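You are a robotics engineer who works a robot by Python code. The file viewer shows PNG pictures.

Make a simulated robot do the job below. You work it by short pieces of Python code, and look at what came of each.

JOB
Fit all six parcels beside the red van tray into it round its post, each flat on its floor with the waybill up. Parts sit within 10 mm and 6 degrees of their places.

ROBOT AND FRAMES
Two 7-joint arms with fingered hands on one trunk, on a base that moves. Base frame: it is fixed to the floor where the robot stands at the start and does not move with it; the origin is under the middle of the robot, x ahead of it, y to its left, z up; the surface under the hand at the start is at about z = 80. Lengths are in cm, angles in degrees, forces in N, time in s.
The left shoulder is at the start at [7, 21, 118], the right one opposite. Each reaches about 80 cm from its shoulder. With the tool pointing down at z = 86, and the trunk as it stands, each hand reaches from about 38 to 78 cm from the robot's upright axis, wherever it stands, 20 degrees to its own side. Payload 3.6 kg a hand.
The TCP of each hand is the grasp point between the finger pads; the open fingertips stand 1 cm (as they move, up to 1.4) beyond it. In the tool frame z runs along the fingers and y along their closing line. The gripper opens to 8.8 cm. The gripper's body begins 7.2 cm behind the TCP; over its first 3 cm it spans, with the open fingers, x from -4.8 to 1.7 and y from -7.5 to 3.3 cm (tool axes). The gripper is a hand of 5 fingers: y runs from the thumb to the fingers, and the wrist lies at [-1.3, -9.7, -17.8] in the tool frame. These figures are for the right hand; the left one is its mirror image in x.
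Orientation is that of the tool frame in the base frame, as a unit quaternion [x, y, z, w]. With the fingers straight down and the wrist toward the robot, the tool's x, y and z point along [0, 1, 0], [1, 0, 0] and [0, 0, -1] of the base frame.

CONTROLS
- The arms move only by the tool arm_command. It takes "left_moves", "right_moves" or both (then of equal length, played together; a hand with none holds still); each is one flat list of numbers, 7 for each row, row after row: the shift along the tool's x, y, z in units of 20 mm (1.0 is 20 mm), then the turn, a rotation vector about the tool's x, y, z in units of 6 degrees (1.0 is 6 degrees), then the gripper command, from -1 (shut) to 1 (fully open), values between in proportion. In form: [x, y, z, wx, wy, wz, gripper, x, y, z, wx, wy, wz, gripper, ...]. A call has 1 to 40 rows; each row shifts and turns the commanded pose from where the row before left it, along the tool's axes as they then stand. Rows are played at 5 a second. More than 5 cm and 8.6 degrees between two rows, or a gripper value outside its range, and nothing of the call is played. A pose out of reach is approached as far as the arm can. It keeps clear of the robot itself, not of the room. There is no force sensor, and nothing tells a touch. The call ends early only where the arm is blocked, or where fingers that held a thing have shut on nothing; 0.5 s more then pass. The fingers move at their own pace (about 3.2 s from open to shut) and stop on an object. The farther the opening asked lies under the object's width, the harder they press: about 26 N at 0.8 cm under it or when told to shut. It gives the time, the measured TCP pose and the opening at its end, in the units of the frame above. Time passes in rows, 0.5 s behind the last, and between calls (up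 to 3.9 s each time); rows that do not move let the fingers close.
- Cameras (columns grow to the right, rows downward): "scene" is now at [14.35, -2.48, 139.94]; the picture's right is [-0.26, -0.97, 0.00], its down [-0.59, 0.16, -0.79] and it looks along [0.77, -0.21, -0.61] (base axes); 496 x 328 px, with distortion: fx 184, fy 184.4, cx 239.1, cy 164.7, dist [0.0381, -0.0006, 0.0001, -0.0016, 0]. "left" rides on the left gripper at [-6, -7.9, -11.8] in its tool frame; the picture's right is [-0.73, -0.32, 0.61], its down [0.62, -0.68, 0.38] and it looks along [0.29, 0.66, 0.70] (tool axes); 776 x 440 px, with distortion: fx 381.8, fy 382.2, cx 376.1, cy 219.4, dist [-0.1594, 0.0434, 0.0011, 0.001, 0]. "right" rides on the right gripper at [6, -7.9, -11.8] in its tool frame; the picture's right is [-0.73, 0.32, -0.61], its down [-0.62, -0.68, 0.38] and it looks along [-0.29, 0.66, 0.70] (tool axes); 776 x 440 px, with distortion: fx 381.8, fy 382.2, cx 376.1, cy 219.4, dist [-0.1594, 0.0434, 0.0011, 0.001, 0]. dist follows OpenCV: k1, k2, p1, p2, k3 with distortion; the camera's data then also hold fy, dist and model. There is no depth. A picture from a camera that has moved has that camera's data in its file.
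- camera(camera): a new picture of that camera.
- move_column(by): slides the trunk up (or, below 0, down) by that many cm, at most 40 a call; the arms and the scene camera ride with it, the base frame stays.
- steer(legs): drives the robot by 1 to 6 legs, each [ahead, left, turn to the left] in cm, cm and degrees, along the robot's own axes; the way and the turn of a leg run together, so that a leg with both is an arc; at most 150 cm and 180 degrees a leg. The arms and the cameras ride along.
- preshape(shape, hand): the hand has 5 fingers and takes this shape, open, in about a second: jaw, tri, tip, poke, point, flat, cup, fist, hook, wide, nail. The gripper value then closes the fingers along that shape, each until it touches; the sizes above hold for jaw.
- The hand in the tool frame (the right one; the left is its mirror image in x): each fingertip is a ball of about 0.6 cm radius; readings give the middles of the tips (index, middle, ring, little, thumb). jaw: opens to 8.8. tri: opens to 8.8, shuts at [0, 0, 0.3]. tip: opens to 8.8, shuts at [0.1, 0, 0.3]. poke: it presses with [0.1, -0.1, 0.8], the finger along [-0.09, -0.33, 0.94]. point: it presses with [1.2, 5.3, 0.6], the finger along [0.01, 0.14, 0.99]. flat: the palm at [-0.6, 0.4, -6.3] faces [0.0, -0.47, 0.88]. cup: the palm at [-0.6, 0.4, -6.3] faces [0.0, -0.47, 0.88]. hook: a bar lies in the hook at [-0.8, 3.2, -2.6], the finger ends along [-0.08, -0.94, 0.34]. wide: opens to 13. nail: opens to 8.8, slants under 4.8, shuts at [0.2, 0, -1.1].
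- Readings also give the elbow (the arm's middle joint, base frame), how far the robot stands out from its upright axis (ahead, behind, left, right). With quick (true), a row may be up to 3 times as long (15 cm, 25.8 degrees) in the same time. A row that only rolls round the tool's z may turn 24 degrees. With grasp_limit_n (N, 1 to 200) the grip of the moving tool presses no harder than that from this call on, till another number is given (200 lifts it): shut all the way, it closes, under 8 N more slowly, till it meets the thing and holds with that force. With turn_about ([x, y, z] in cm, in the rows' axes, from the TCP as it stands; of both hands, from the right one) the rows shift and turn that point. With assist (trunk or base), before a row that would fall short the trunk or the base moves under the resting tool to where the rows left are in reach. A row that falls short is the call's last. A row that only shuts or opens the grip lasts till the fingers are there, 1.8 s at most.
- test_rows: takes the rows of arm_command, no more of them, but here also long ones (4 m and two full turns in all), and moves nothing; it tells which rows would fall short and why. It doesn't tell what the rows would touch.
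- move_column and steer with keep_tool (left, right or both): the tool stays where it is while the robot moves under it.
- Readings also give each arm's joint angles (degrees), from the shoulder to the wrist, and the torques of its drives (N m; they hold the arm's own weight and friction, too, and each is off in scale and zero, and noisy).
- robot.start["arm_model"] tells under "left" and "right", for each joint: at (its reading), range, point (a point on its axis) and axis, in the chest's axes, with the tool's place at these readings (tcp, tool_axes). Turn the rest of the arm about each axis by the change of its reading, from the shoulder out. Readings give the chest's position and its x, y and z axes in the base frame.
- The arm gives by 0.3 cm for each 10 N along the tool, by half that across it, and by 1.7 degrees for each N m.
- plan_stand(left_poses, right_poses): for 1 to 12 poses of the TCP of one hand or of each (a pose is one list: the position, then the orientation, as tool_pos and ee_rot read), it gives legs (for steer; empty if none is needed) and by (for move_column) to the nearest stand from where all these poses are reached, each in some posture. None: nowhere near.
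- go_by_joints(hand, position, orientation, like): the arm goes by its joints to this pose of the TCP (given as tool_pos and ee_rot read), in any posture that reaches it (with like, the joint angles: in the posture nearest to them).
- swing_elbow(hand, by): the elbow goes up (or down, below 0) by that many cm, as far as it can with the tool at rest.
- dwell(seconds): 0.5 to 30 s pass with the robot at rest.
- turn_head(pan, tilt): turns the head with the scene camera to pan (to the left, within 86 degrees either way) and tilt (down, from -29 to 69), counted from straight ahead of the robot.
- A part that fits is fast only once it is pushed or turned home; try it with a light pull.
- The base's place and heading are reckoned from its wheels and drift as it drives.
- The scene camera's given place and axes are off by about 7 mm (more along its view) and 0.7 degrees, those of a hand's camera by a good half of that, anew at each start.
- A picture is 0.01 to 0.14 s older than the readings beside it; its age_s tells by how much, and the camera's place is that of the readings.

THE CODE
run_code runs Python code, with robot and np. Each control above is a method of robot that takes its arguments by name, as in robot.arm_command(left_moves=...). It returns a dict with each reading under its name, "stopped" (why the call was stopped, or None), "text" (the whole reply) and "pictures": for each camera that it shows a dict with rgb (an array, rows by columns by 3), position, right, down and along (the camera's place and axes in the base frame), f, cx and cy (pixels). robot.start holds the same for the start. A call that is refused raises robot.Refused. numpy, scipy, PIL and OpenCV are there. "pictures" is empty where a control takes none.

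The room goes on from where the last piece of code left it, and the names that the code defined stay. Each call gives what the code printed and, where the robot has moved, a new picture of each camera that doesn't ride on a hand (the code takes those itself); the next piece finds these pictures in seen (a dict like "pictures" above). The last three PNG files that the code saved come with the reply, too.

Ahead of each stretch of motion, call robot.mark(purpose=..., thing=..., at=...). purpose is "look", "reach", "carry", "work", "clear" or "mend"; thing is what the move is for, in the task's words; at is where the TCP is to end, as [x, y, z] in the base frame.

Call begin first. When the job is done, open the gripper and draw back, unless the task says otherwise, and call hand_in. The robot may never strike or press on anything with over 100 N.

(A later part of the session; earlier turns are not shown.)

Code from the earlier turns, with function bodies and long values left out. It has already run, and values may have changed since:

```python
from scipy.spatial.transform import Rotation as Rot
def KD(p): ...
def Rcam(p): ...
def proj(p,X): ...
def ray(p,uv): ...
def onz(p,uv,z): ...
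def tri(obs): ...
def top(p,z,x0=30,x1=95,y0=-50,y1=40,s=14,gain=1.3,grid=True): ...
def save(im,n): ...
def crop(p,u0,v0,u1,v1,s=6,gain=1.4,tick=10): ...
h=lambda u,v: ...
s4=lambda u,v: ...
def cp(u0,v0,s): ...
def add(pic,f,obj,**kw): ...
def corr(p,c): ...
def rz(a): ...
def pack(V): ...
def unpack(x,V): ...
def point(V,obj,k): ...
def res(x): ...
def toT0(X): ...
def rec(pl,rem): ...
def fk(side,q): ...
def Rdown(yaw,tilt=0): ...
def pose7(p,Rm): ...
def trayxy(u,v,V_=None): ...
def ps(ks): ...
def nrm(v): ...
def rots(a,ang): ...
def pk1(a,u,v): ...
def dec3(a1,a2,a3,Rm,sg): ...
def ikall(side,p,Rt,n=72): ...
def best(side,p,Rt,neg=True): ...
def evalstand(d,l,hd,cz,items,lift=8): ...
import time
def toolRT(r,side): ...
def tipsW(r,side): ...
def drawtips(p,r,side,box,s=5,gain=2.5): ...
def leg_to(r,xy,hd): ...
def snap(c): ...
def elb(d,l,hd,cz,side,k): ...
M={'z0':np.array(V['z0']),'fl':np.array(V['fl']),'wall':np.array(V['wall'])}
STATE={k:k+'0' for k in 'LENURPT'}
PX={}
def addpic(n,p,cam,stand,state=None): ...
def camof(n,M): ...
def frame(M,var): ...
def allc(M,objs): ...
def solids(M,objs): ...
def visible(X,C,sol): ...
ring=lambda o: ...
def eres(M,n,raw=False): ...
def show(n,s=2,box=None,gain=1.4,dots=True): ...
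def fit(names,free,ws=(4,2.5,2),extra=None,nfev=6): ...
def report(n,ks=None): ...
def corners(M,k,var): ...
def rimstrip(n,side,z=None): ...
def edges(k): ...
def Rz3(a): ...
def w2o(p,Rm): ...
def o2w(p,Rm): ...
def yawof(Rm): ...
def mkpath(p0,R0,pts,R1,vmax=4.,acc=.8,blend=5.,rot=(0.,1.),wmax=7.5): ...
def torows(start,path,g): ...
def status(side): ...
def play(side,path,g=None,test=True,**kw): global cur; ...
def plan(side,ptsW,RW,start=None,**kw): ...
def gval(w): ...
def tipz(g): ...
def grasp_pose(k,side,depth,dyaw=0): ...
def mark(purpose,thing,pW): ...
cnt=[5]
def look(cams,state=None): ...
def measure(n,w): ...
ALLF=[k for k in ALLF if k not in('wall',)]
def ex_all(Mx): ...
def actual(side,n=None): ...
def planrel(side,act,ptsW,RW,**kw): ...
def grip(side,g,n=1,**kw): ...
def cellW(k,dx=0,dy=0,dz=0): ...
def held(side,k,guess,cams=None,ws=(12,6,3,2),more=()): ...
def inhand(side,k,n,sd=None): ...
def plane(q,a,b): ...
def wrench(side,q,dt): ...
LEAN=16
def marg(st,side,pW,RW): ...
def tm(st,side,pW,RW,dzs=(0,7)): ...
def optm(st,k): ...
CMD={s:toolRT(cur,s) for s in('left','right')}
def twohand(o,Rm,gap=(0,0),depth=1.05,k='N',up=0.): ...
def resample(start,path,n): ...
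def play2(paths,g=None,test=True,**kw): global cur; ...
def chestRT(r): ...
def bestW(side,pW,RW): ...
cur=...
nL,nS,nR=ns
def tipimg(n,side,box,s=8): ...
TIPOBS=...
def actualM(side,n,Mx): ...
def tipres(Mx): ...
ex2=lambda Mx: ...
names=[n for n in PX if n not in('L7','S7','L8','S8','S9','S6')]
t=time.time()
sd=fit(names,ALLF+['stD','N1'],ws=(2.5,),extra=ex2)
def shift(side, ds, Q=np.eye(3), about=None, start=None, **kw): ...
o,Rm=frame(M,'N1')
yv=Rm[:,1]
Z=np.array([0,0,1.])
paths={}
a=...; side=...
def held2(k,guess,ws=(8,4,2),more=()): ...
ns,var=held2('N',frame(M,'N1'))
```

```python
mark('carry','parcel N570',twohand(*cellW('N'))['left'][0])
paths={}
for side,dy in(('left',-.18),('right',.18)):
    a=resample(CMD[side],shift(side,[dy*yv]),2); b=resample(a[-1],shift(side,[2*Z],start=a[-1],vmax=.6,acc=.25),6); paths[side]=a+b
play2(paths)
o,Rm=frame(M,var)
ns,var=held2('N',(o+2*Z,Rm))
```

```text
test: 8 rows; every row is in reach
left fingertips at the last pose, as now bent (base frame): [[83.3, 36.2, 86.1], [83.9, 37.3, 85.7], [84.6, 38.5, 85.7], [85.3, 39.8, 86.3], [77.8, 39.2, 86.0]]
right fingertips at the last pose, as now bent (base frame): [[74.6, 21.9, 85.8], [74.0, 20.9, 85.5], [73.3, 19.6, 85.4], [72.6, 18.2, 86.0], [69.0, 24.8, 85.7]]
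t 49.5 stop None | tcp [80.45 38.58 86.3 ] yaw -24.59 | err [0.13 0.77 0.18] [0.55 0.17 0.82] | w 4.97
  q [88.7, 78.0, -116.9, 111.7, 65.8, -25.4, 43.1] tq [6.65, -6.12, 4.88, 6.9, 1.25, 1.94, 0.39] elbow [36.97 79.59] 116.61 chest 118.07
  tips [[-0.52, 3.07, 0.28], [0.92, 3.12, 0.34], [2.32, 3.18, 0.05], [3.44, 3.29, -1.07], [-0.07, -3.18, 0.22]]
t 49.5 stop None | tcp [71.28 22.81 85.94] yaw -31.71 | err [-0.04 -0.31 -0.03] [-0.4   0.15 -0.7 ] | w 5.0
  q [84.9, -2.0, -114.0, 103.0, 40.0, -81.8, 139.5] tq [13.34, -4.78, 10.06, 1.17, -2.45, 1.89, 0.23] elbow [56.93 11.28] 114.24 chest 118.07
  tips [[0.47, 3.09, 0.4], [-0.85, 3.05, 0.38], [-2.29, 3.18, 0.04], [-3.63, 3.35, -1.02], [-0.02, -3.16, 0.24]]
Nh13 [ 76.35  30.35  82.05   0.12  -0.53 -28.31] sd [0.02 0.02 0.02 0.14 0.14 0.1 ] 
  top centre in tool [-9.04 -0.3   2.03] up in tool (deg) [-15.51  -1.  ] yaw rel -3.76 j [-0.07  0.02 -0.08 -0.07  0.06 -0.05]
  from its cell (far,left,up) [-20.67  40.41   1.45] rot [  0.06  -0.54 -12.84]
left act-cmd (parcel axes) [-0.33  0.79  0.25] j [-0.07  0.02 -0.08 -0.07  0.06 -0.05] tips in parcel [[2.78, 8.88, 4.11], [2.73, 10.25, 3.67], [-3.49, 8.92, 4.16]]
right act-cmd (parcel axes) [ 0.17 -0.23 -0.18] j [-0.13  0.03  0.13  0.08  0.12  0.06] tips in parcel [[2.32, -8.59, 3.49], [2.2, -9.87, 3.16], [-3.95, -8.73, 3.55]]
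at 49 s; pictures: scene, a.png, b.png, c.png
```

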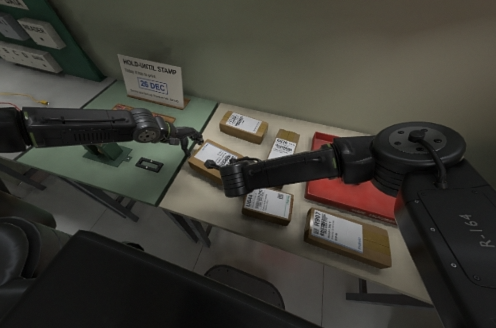

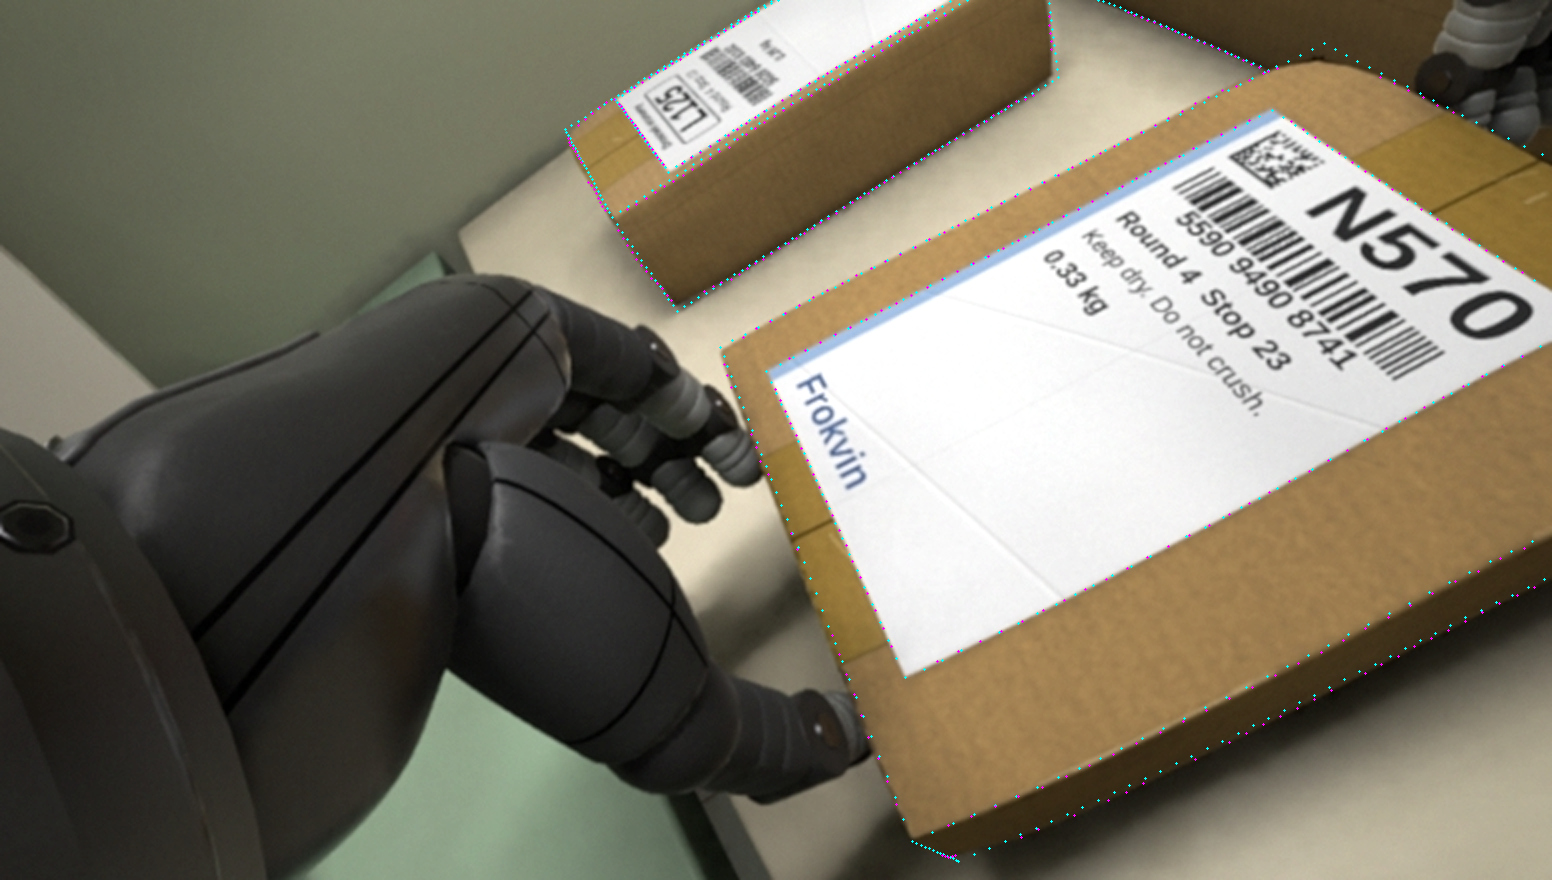

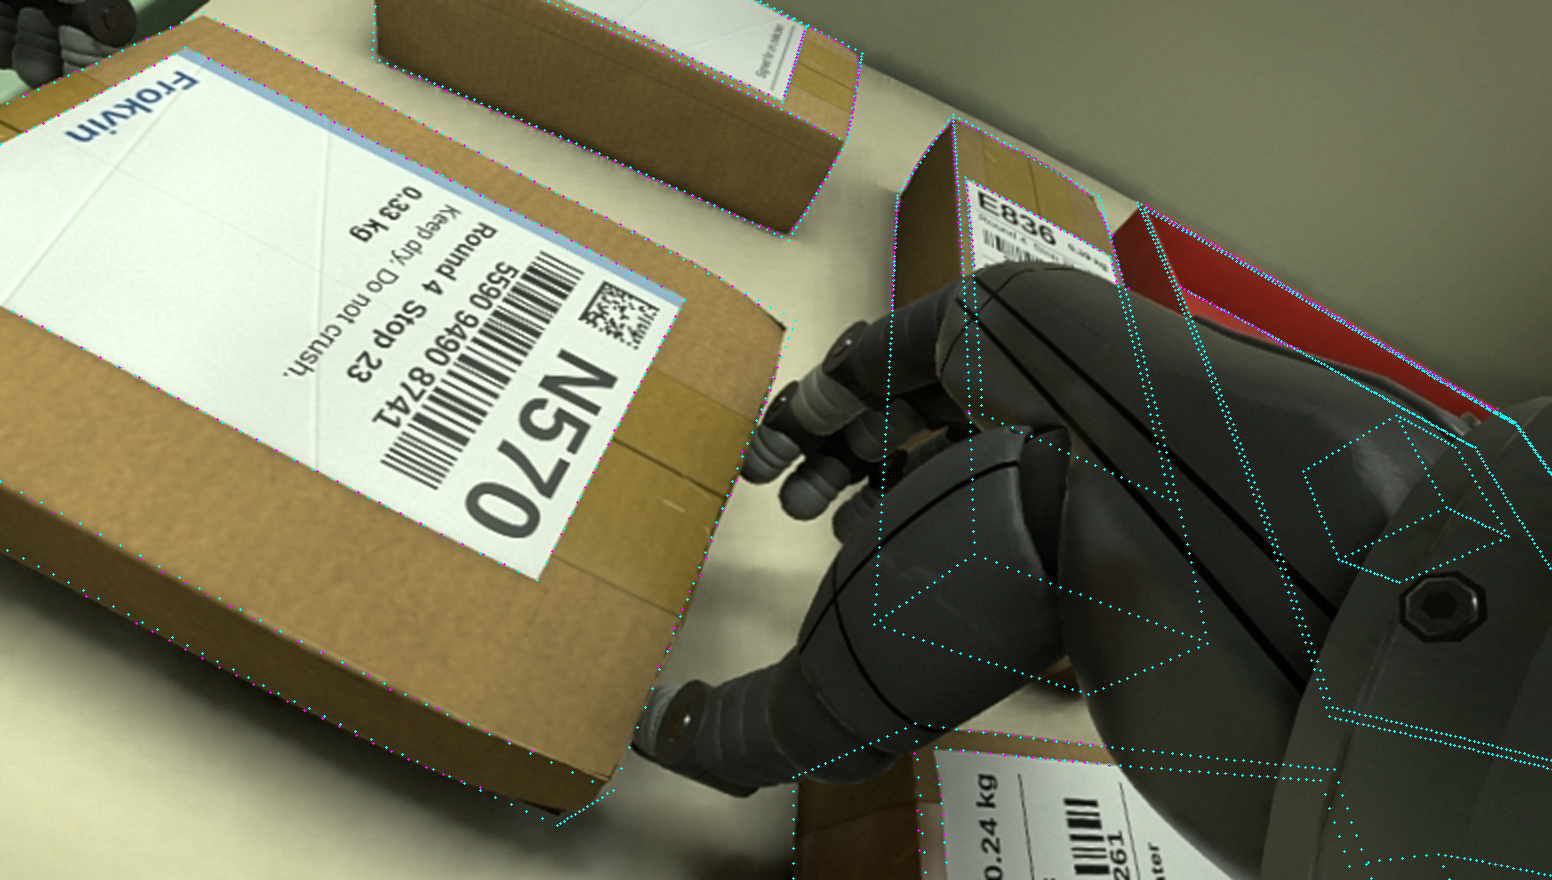

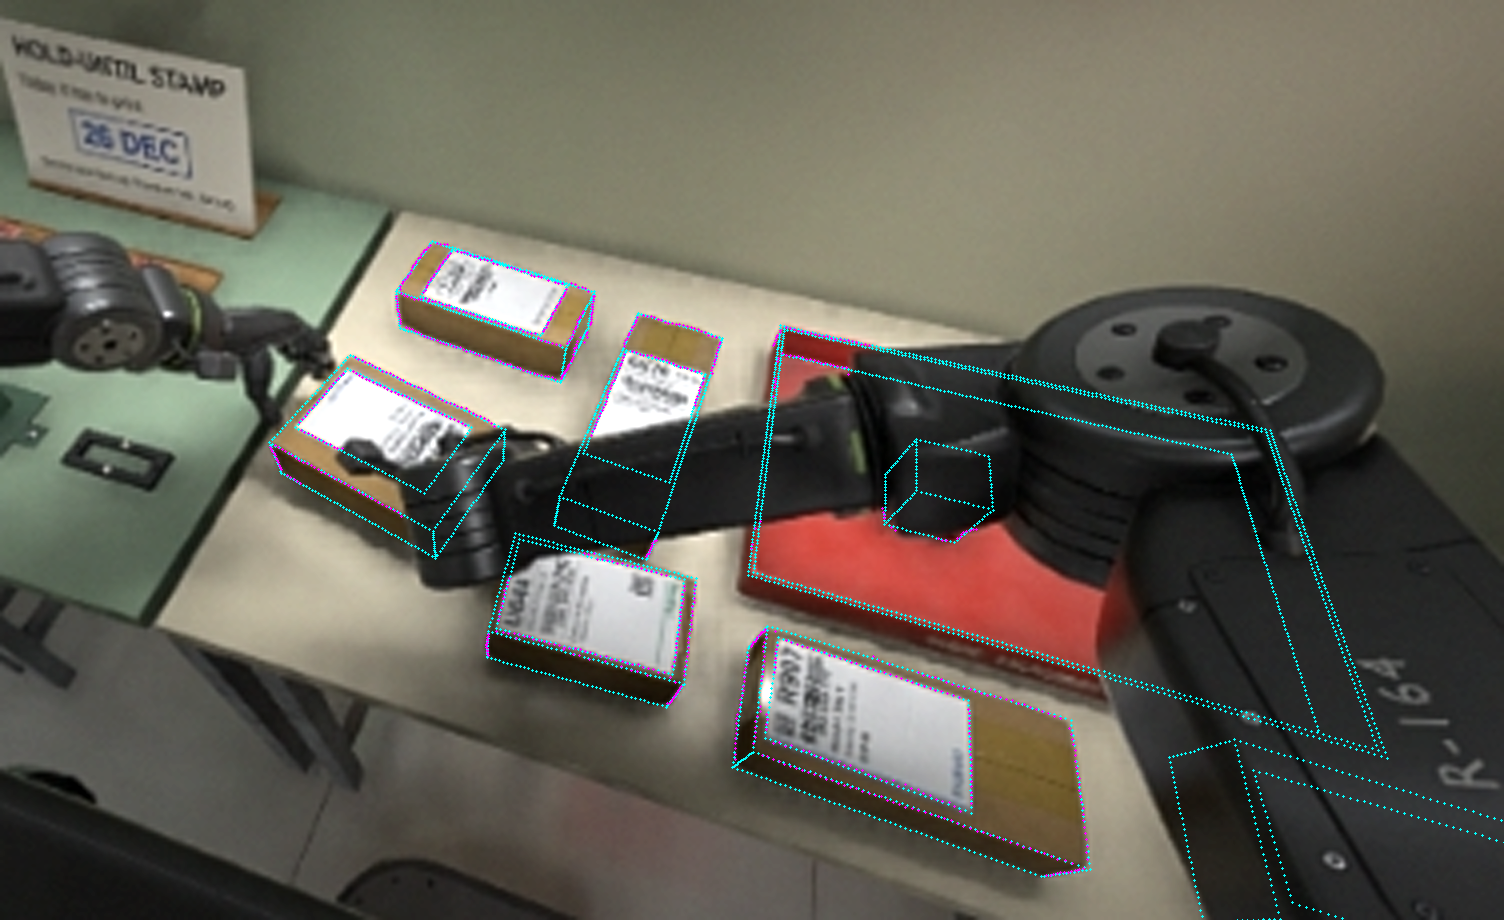

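```python
def carry_paths(sides,pose,pts,R1,**kw):
    o,Rm=pose; op=mkpath(o,Rm,pts,R1,**kw); out={}
    for s in sides:
        p,Q=o2w(*CMD[s]); rp,rR=Rm.T@(p-o),Rm.T@Q
        out[s]=[w2o(oo+RR@rp,RR@rR) for oo,RR in op]
    return out
o,Rm=frame(M,var); c,Rc_=cellW('N',dx=.1,dz=6.4)
paths=carry_paths(['left','right'],(o,Rm),[np.r_[o[:2],89],np.r_[c[:2],89],c],Rc_,vmax=2.2,acc=.35,blend=[(3,3),(5,2.2)],rot=(.1,.92))
tr=play2(paths)
if tr is None: ns,var=held2('N',(c,Rc_))
```

```text
test: 30 rows; every row is in reach
left fingertips at the last pose, as now bent (base frame): [[90.8, -7.2, 91.0], [91.1, -5.9, 90.6], [91.5, -4.5, 90.5], [92.0, -3.1, 91.2], [84.8, -5.3, 91.0]]
right fingertips at the last pose, as now bent (base frame): [[85.5, -22.8, 90.8], [85.1, -24.1, 90.4], [84.8, -25.5, 90.3], [84.4, -27.0, 90.9], [79.4, -21.3, 90.8]]
t 56.1 stop None | tcp [88.13 -5.38 91.32] yaw -11.45 | err [0.28 0.6  0.26] [0.35 0.06 1.12] | w 5.05
  q [81.8, -2.9, -95.8, 49.5, 57.7, -51.7, 75.7] tq [9.78, -10.7, 3.78, 5.4, 1.46, 1.93, 0.05] elbow [57.54 45.22] 113.61 chest 118.12
  tips [[-0.53, 3.24, 0.4], [0.92, 3.12, 0.34], [2.26, 3.1, -0.05], [3.61, 3.44, -0.93], [0.04, -3.18, 0.2]]
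t 56.1 stop None | tcp [ 82.27 -22.86  90.92] yaw -19.02 | err [-0.06 -0.55 -0.03] [-0.07  0.22 -0.84] | w 4.98
  q [93.9, 47.0, -116.4, 72.4, 93.0, -29.5, 35.7] tq [14.05, -5.79, 7.7, 3.47, 0.9, 1.51, 0.11] elbow [ 48.92 -12.88] 118.11 chest 118.12
  tips [[0.64, 3.12, 0.3], [-0.85, 3.05, 0.38], [-2.29, 3.18, 0.04], [-3.63, 3.35, -1.02], [-0.02, -3.16, 0.24]]
Nh14 [ 86.16 -14.15  86.25   1.31 -11.85 -20.5 ] sd [0.05 0.04 0.04 0.15 0.23 0.11] 
  top centre in tool [-8.47 -1.05  2.83] up in tool (deg) [-14.63 -12.52] yaw rel -9.01 j [ 0.04  0.04 -0.11 -0.04  0.02  0.05]
  from its cell (far,left,up) [0.65 0.14 5.65] rot [  0.78 -11.9   -4.87]
left act-cmd (parcel axes) [-0.    0.64  0.3 ] j [ 0.04  0.04 -0.11 -0.04  0.02  0.05] tips in parcel [[2.9, 8.86, 4.12], [2.5, 10.23, 3.83], [-3.37, 8.48, 5.56]]
right act-cmd (parcel axes) [ 0.08 -0.45 -0.08] j [-0.1   0.   -0.01 -0.02 -0.05  0.03] tips in parcel [[3.32, -8.56, 4.07], [3.18, -9.98, 3.64], [-2.82, -9.34, 5.33]]
at 56 s; pictures: scene, a.png, b.png, c.png
```

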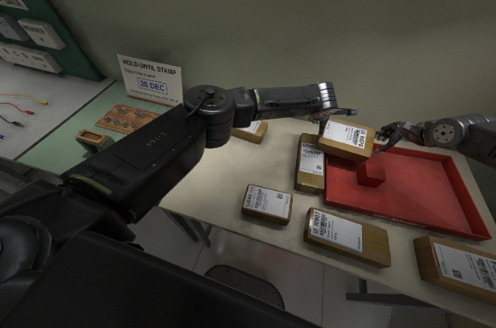

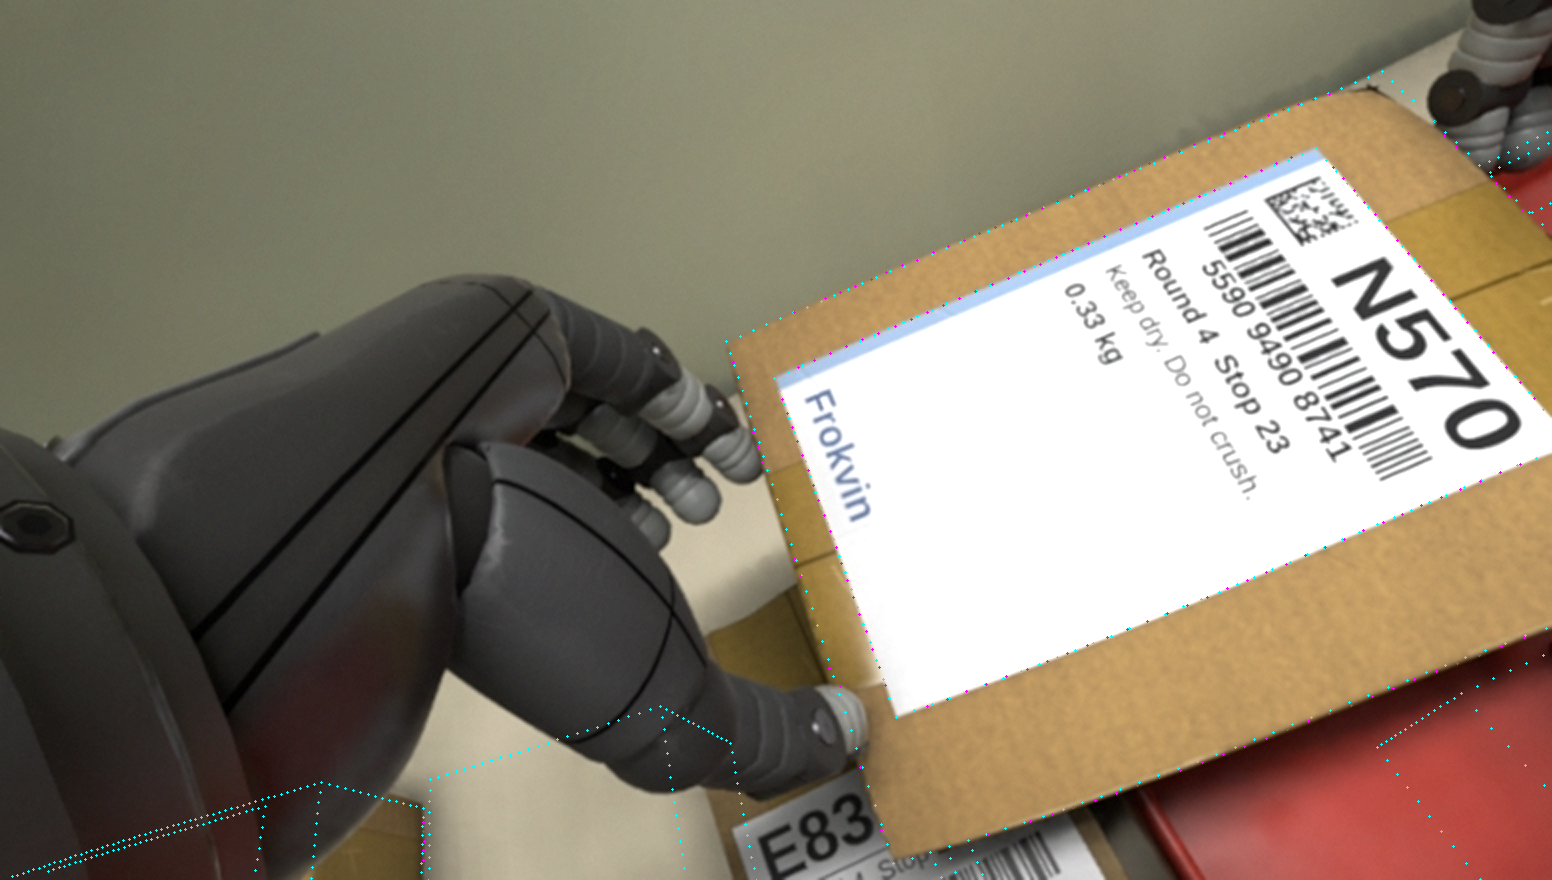

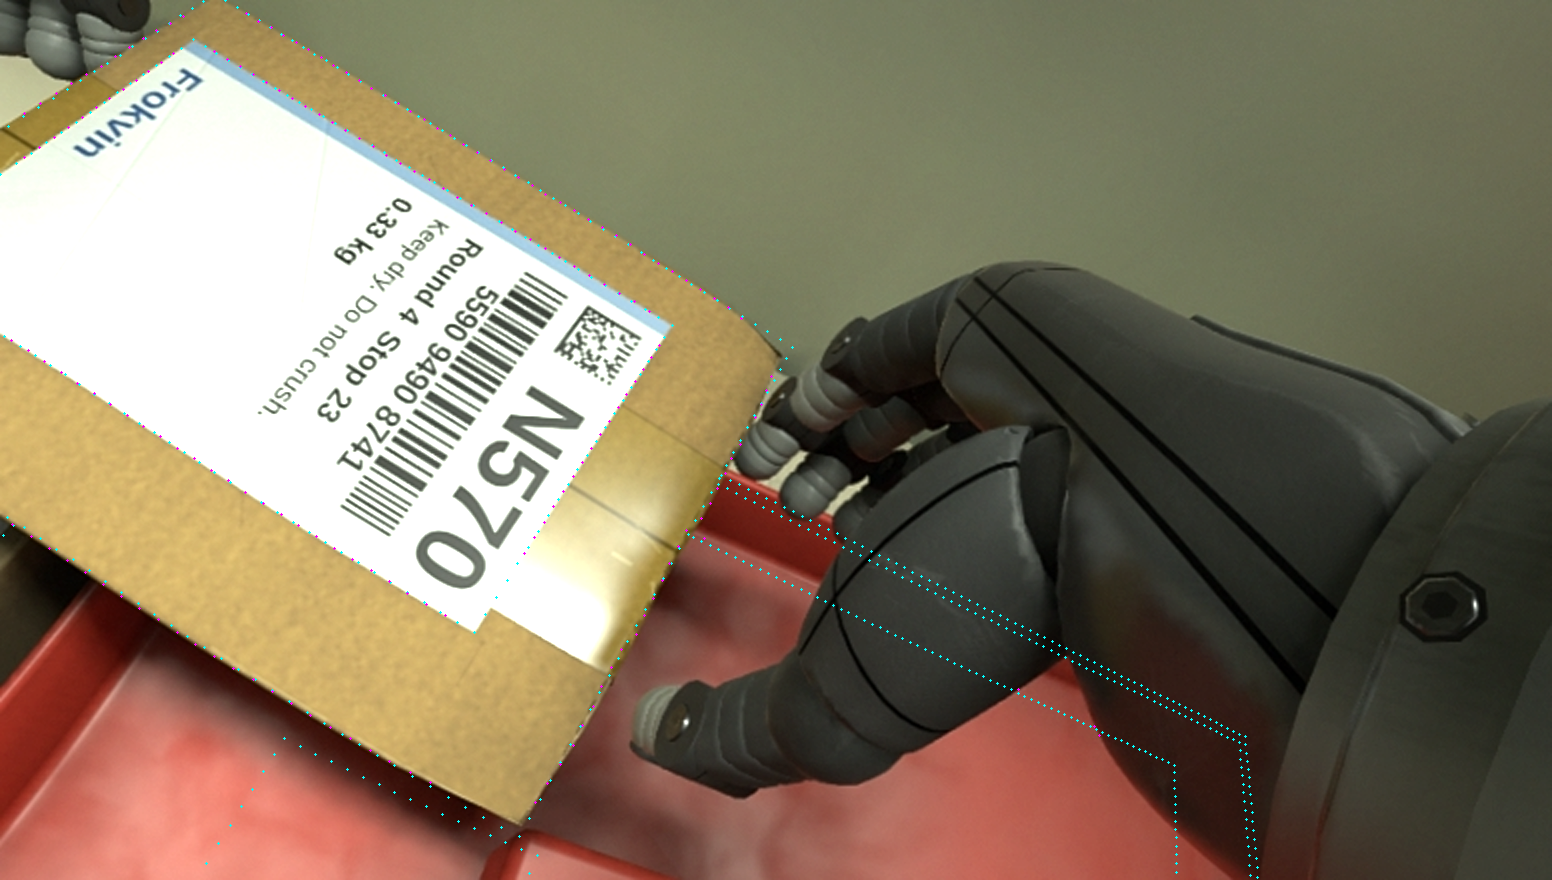

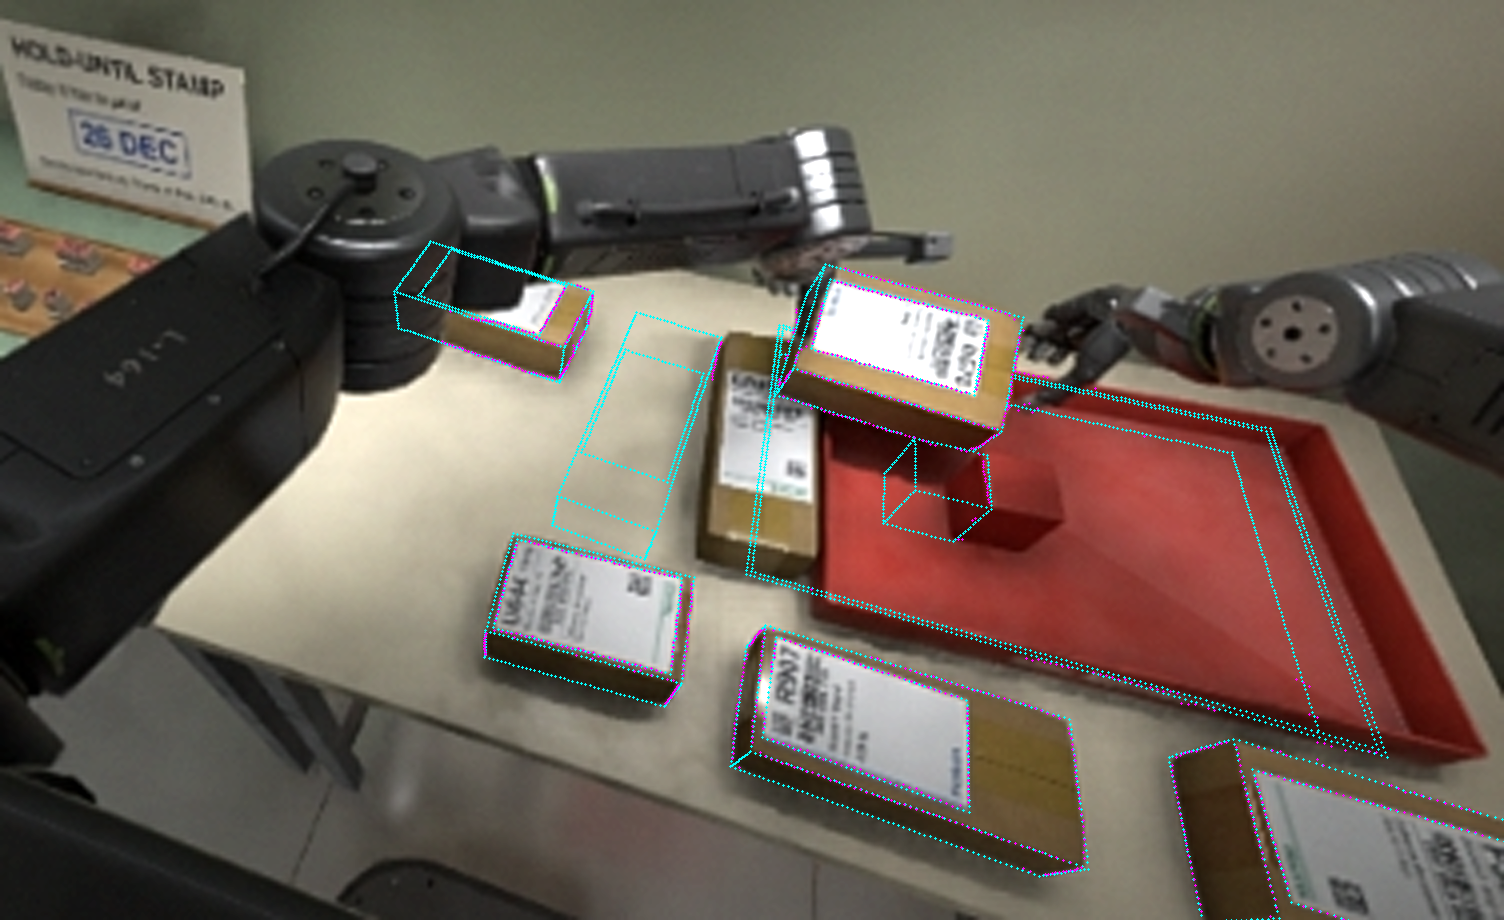

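```python
nL,nR,nS=ns; q=camof(nS,M); f=cp(120,50,4)
lab=onz(q,[f(727,369),f(718,485),f(813,501)],M['z0'][0]+M['shE'][2]); print(lab,toT0(lab))
ya=np.degrees(np.arctan2(*(lab[0]-lab[1])[[1,0]])); M['E1']=np.r_[((lab[0]+lab[2])/2)[:2],ya]
tr_=onz(q,[f(811,600),f(1489,752),f(1326,426)],M['z0'][0]+M['shT'][2]); print(toT0(tr_))
M['T1']=np.r_[((tr_[0]+tr_[2])/2)[:2],np.degrees(np.arctan2(*(tr_[0]-tr_[1])[[1,0]]))-90]; print(M['E1'],M['T1'])
STATE['E']='E1';STATE['T']='T1'
for n in ns: PX[n]['objs'].update(E='E1',T='T1')
sd=fit(ns,['E1','T1',var],ws=(10,5,3,2)); print(M['E1'],M['T1'],sd['T1'],'tray moved',toT0(M['T1']-M['T0']),M['T1'][2]-M['T0'][2])
inhand('left','N',nL,sd[var])
def inT(X): o,Rm=frame(M,STATE['T']); return (X-o)@Rm
print('N corners in tray\n',inT(corners(M,'N',var)[:8]));print('E\n',inT(corners(M,'E','E1')[:4]));print('post\n',inT(corners(M,'post','T1')[:4]))
save(show(nL),'a.png'); save(show(nR),'b.png'); save(show(nS,7,(280,100,496,250),gain=1.9),'c.png')
```

```text
[[86.84 -0.55 85.09]
 [73.8   2.07 85.09]
 [72.6  -5.57 85.09]] [[83.84 22.62]
 [70.58 21.67]
 [71.46 13.98]]
[[ 63.09  13.13]
 [ 66.25 -29.92]
 [ 94.38 -28.24]]
[ 79.72  -3.06 -11.36] [ 73.87 -28.27 -11.26]
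[ 79.71  -3.09 -12.09] [ 73.95 -28.8  -12.2 ] [0.04 0.03 0.2 ] tray moved [ 0.79 -5.23] 3.274970431689301
Nh14 [ 86.18 -14.17  86.24   1.32 -11.91 -20.49] sd [0.04 0.03 0.03 0.15 0.22 0.1 ] 
  top centre in tool [-8.47 -1.05  2.83] up in tool (deg) [-14.64 -12.56] yaw rel -9.02 j [ 0.04  0.03 -0.08 -0.03  0.02  0.03]
  from its cell (far,left,up) [0.87 4.88 5.64] rot [  0.45 -11.98  -8.13]
N corners in tray
 [[14.57 24.24 12.22]
 [ 3.48 25.86  9.86]
 [ 1.19  9.6   9.49]
 [12.27  7.98 11.85]
 [15.56 24.21  7.53]
 [ 4.48 25.82  5.17]
 [ 2.19  9.56  4.8 ]
 [13.27  7.95  7.16]]
E
 [[ 11.85  30.62   5.01]
 [-11.46  30.57   5.01]
 [-11.44  22.08   5.01]
 [ 11.87  22.13   5.01]]
post
 [[ 1.64  9.36  6.14]
 [-3.86  9.36  6.14]
 [-3.86  3.66  6.14]
 [ 1.64  3.66  6.14]]
at 56 s; pictures: a.png, b.png, c.png
```

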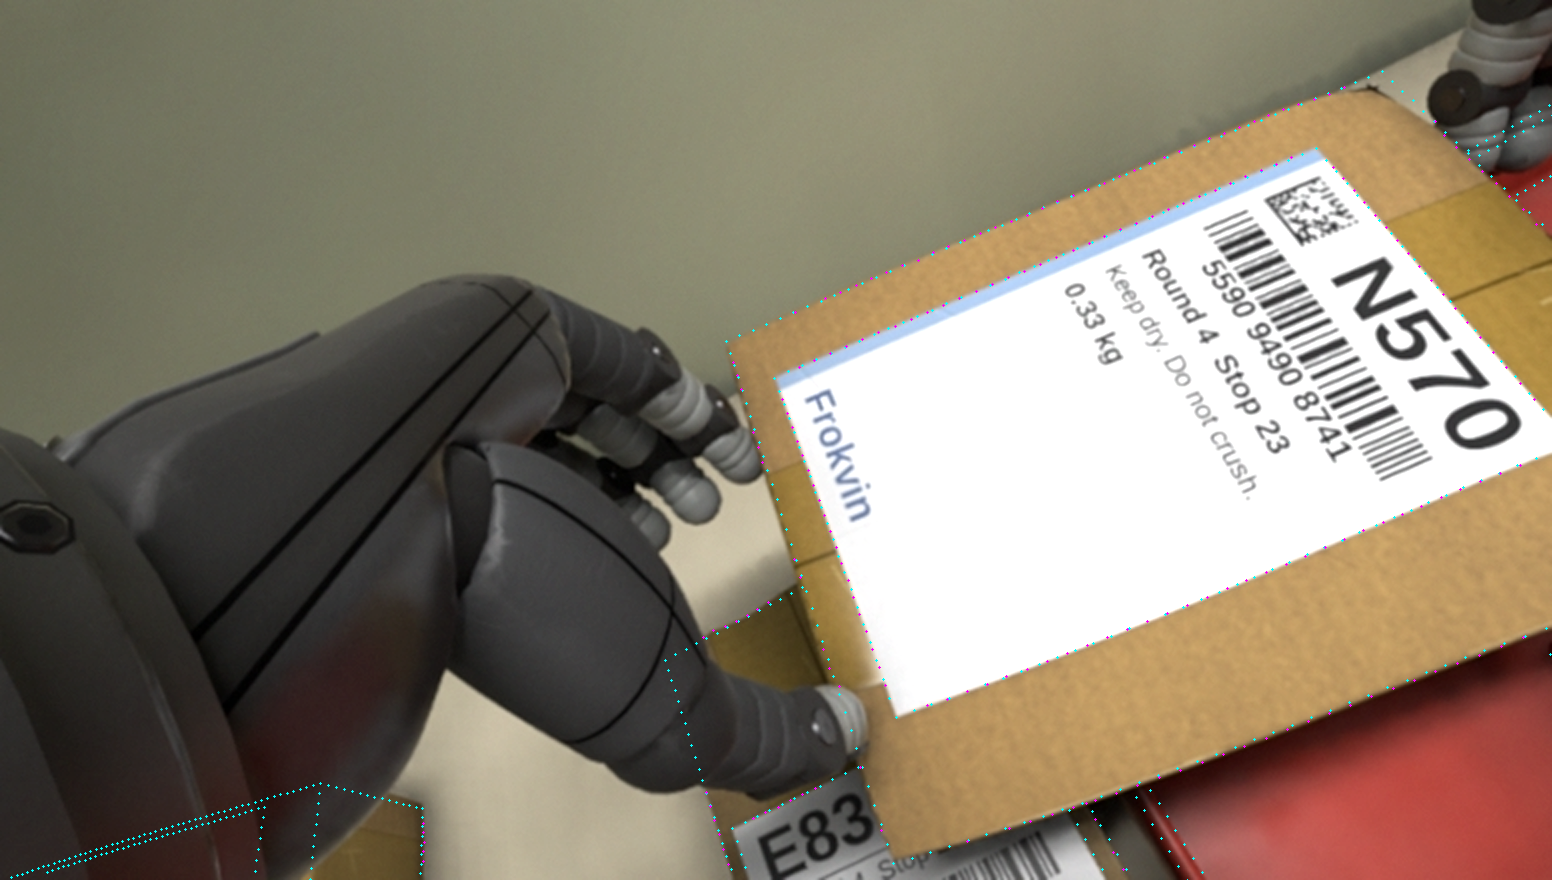

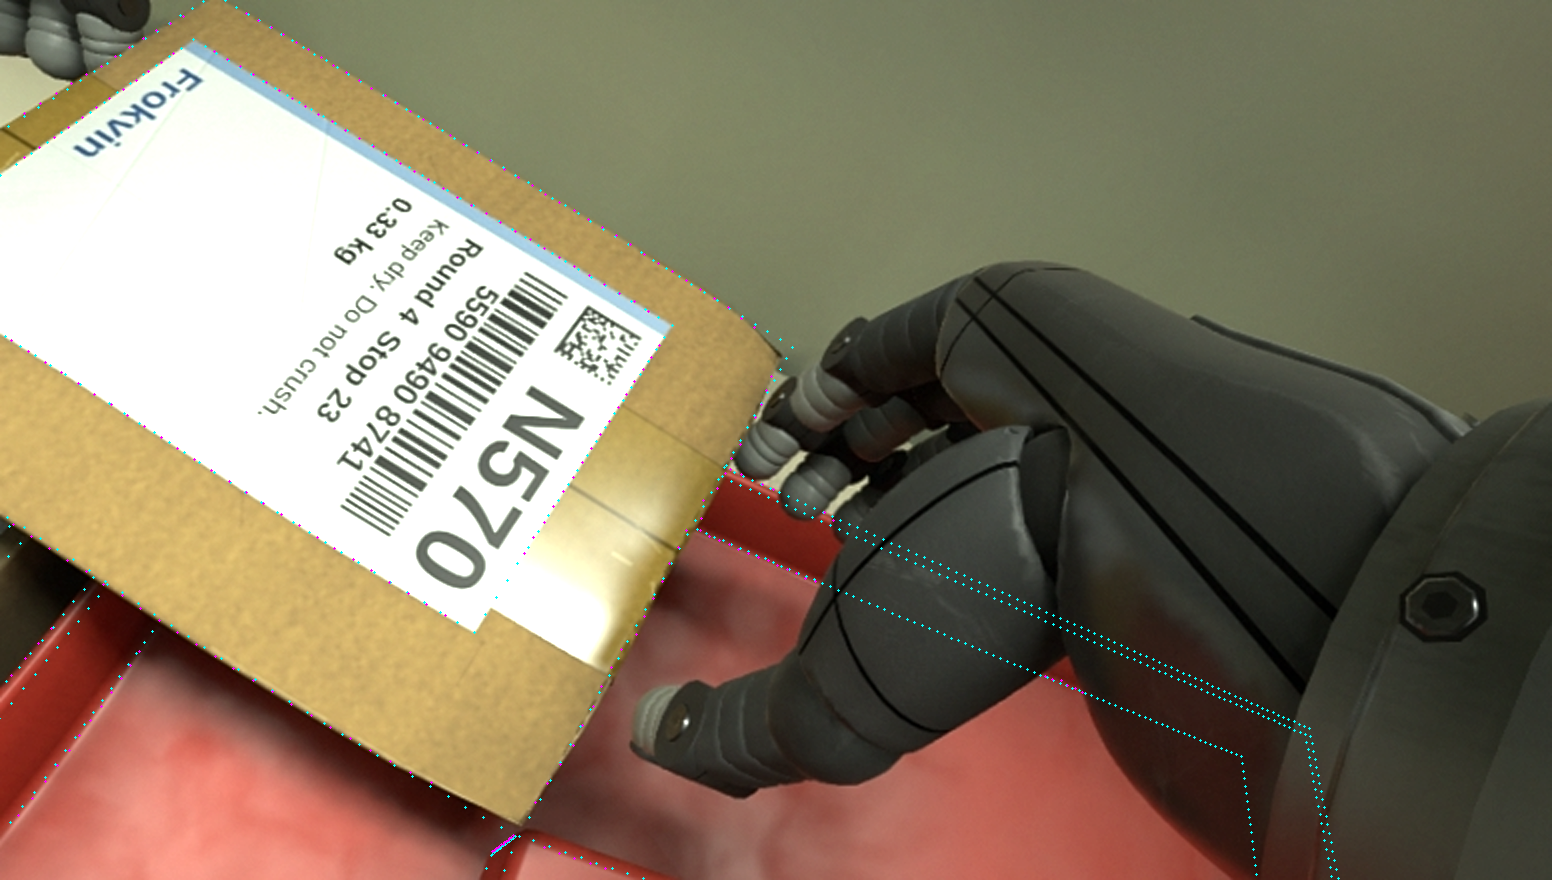

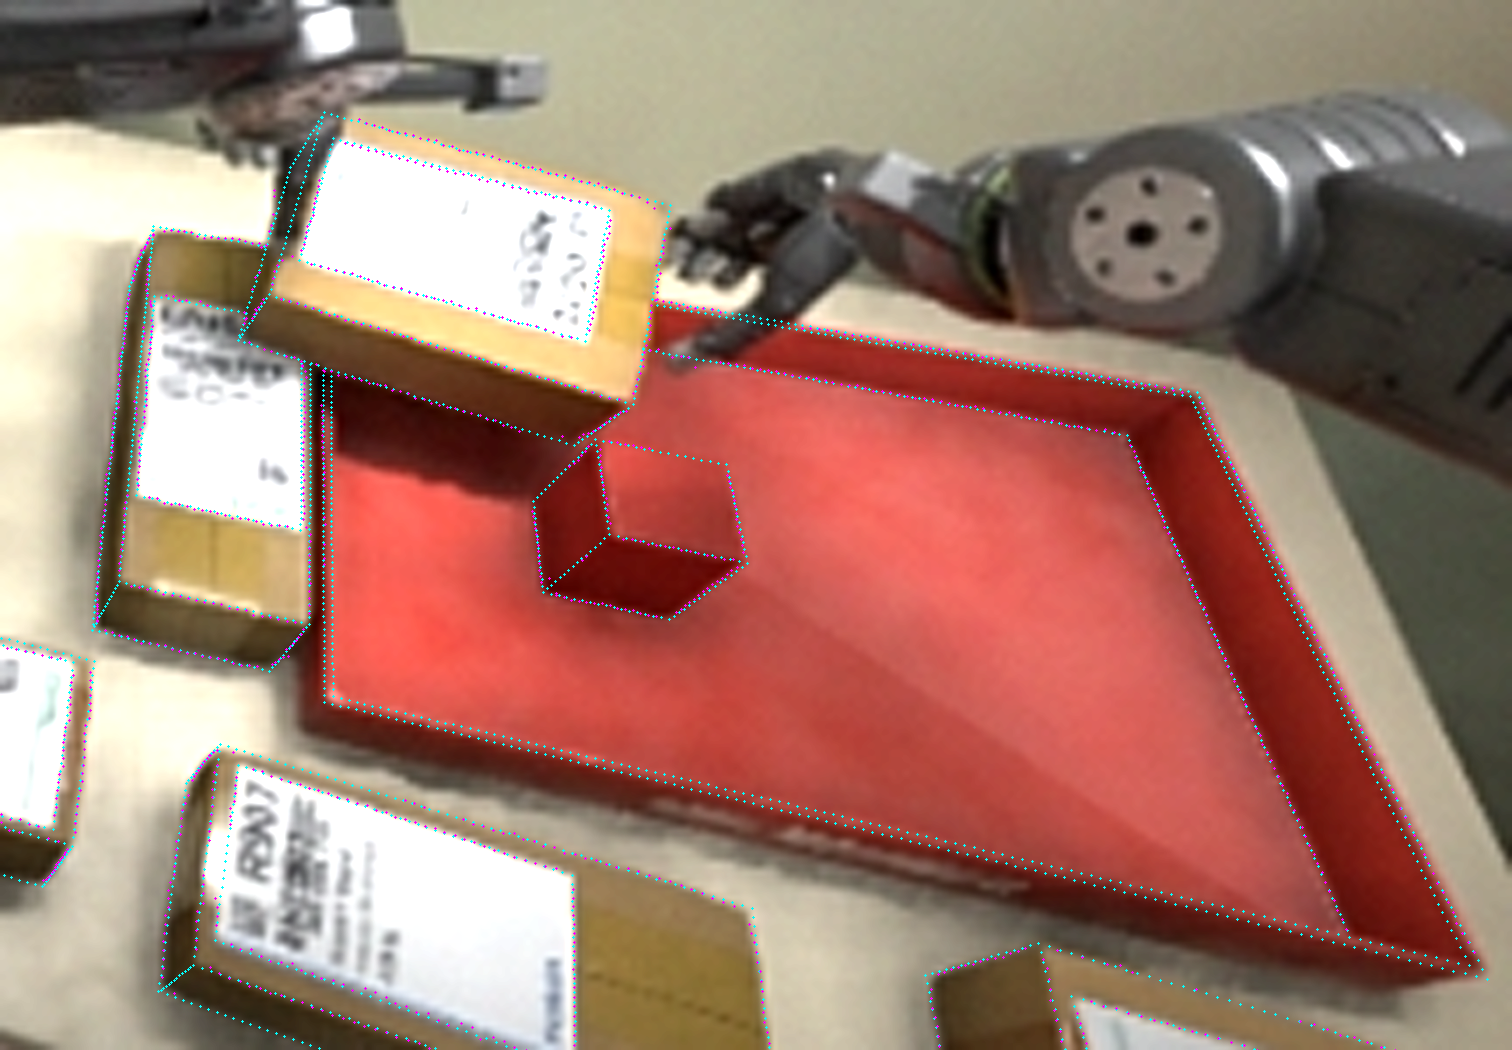

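```python
from scipy.spatial.transform import Slerp
def sl(Ra,Rb,t): return Slerp([0,1],Rot.from_matrix([Ra,Rb]))([float(np.clip(t,0,1))]).as_matrix()[0]
sm=lambda t:t*t*(3-2*t)
def Rhand(sg,yaw,pitch): return Rot.from_euler('y',pitch,degrees=True).as_matrix()@Rz3(sg*yaw)@Rot.from_euler('x',-sg*LEAN,degrees=True).as_matrix()@Rdown(0)
o,Rm=frame(M,var); piv_l=np.array([-M['shN'][0]/2,4.5,0]); piv=o+Rm@piv_l; Rlev=Rz3(M[var][5])
fw=frame(M,'T1')[1][:,0]
paths={}
for side,sg,pt in(('left',1,-1.2),('right',-1,-3)):
    p,Q=o2w(*CMD[side]); idx=np.array([-sg*.52,3.12,.34]); ci=Rm.T@(p+Q@idx-o); R0=Rm.T@Q
    Ra,Rb,Rc2=Rhand(sg,.8 if sg>0 else -1.5,12),Rhand(sg,.8,pt),Rhand(sg,5.3,pt)
    print(side,ci,np.degrees(Rot.from_matrix(Ra@R0.T).as_rotvec()))
    seq=[(0,sl(R0,Ra,sm(t))) for t in np.arange(1,6)/5]+[(sm(t),sl(Ra,Rb,sm(t))) for t in np.arange(1,8)/7]+[(1,sl(Rb,Rc2,sm(t))) for t in np.arange(1,5)/4]
    paths[side]=[]
    for t,Rr in seq:
        Rp=sl(Rm,Rlev,t); op=piv-Rp@piv_l+fw*.25*t; Qh=Rp@Rr; paths[side].append(w2o(op+Rp@ci-Qh@idx,Qh))
robot.mark(purpose="mend",thing="parcel N570",at=[float(v) for v in paths['left'][-1][0]])
tr=play2(paths)
if tr is None:
    ns,var=held2('N',(op,Rp),more=['T1']); print(M['T1'],inT(corners(M,'N',var)[4:8]))
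```

```text
left [2.77 8.18 3.93] [-0.03 -0.51 -6.99]
right [ 3.2  -8.16  4.11] [ 1.31 -0.43 -0.83]
test: 16 rows; every row is in reach
left fingertips at the last pose, as now bent (base frame): [[92.2, -7.6, 89.2], [92.4, -6.2, 88.9], [92.8, -4.8, 88.8], [93.5, -3.4, 89.4], [86.2, -5.3, 89.1]]
right fingertips at the last pose, as now bent (base frame): [[86.8, -23.1, 89.4], [86.2, -24.4, 88.9], [85.6, -25.7, 88.8], [85.0, -27.1, 89.4], [80.9, -20.8, 89.0]]
t 60.0 stop None | tcp [89.48 -5.95 89.31] yaw -15.05 | err [0.35 0.22 0.1 ] [ 0.33 -0.22  0.15] | w 5.21
  q [78.8, -4.9, -95.1, 42.6, 57.4, -45.6, 68.8] tq [13.91, -8.57, 4.03, 3.21, 0.79, 1.8, 0.32] elbow [56.72 44.51] 111.81 chest 118.06
  tips [[-0.61, 3.23, 0.42], [0.92, 3.12, 0.34], [2.26, 3.1, -0.05], [3.61, 3.44, -0.93], [0.17, -3.13, 0.12]]
t 60.0 stop None | tcp [ 83.31 -22.76  89.2 ] yaw -26.09 | err [-0.28 -0.56 -0.09] [ 0.06  0.44 -0.3 ] | w 4.33
  q [94.4, 44.4, -122.1, 73.8, 74.7, -24.3, 61.7] tq [14.76, -7.06, 8.32, 2.89, 0.74, 2.03, 0.2] elbow [ 49.53 -11.75] 118.26 chest 118.06
  tips [[0.35, 2.7, 0.26], [-0.82, 3.02, 0.3], [-2.29, 3.18, 0.04], [-3.63, 3.35, -1.02], [-0.3, -2.58, 0.21]]
Nh15 [ 86.13 -14.36  85.15   0.74   1.95 -21.44] sd [0.04 0.03 0.04 0.15 0.15 0.12] 
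  top centre in tool [-8.84 -0.77  1.86] up in tool (deg) [-16.47   3.13] yaw rel -6.42 j [ 0.06  0.02 -0.11 -0.03  0.04 -0.04]
  from its cell (far,left,up) [1.02 5.48 4.55] rot [ 0.89  1.89 -9.16]
left act-cmd (parcel axes) [0.14 0.27 0.14] j [ 0.06  0.02 -0.11 -0.03  0.04 -0.04] tips in parcel [[3.09, 8.7, 4.02], [2.83, 10.17, 3.66], [-3.32, 8.81, 3.74]]
right act-cmd (parcel axes) [-0.12 -0.6  -0.23] j [-0.09  0.11  0.05 -0.04 -0.01  0.01] tips in parcel [[2.96, -8.59, 4.09], [3.22, -9.73, 3.76], [-2.32, -8.8, 3.55]]
[ 73.61 -29.52 -12.29] [[15.97 24.68  4.99]
 [ 4.68 26.5   5.38]
 [ 2.06 10.29  5.17]
 [13.35  8.47  4.78]]
at 60 s; pictures: scene, a.png, b.png, c.png
```

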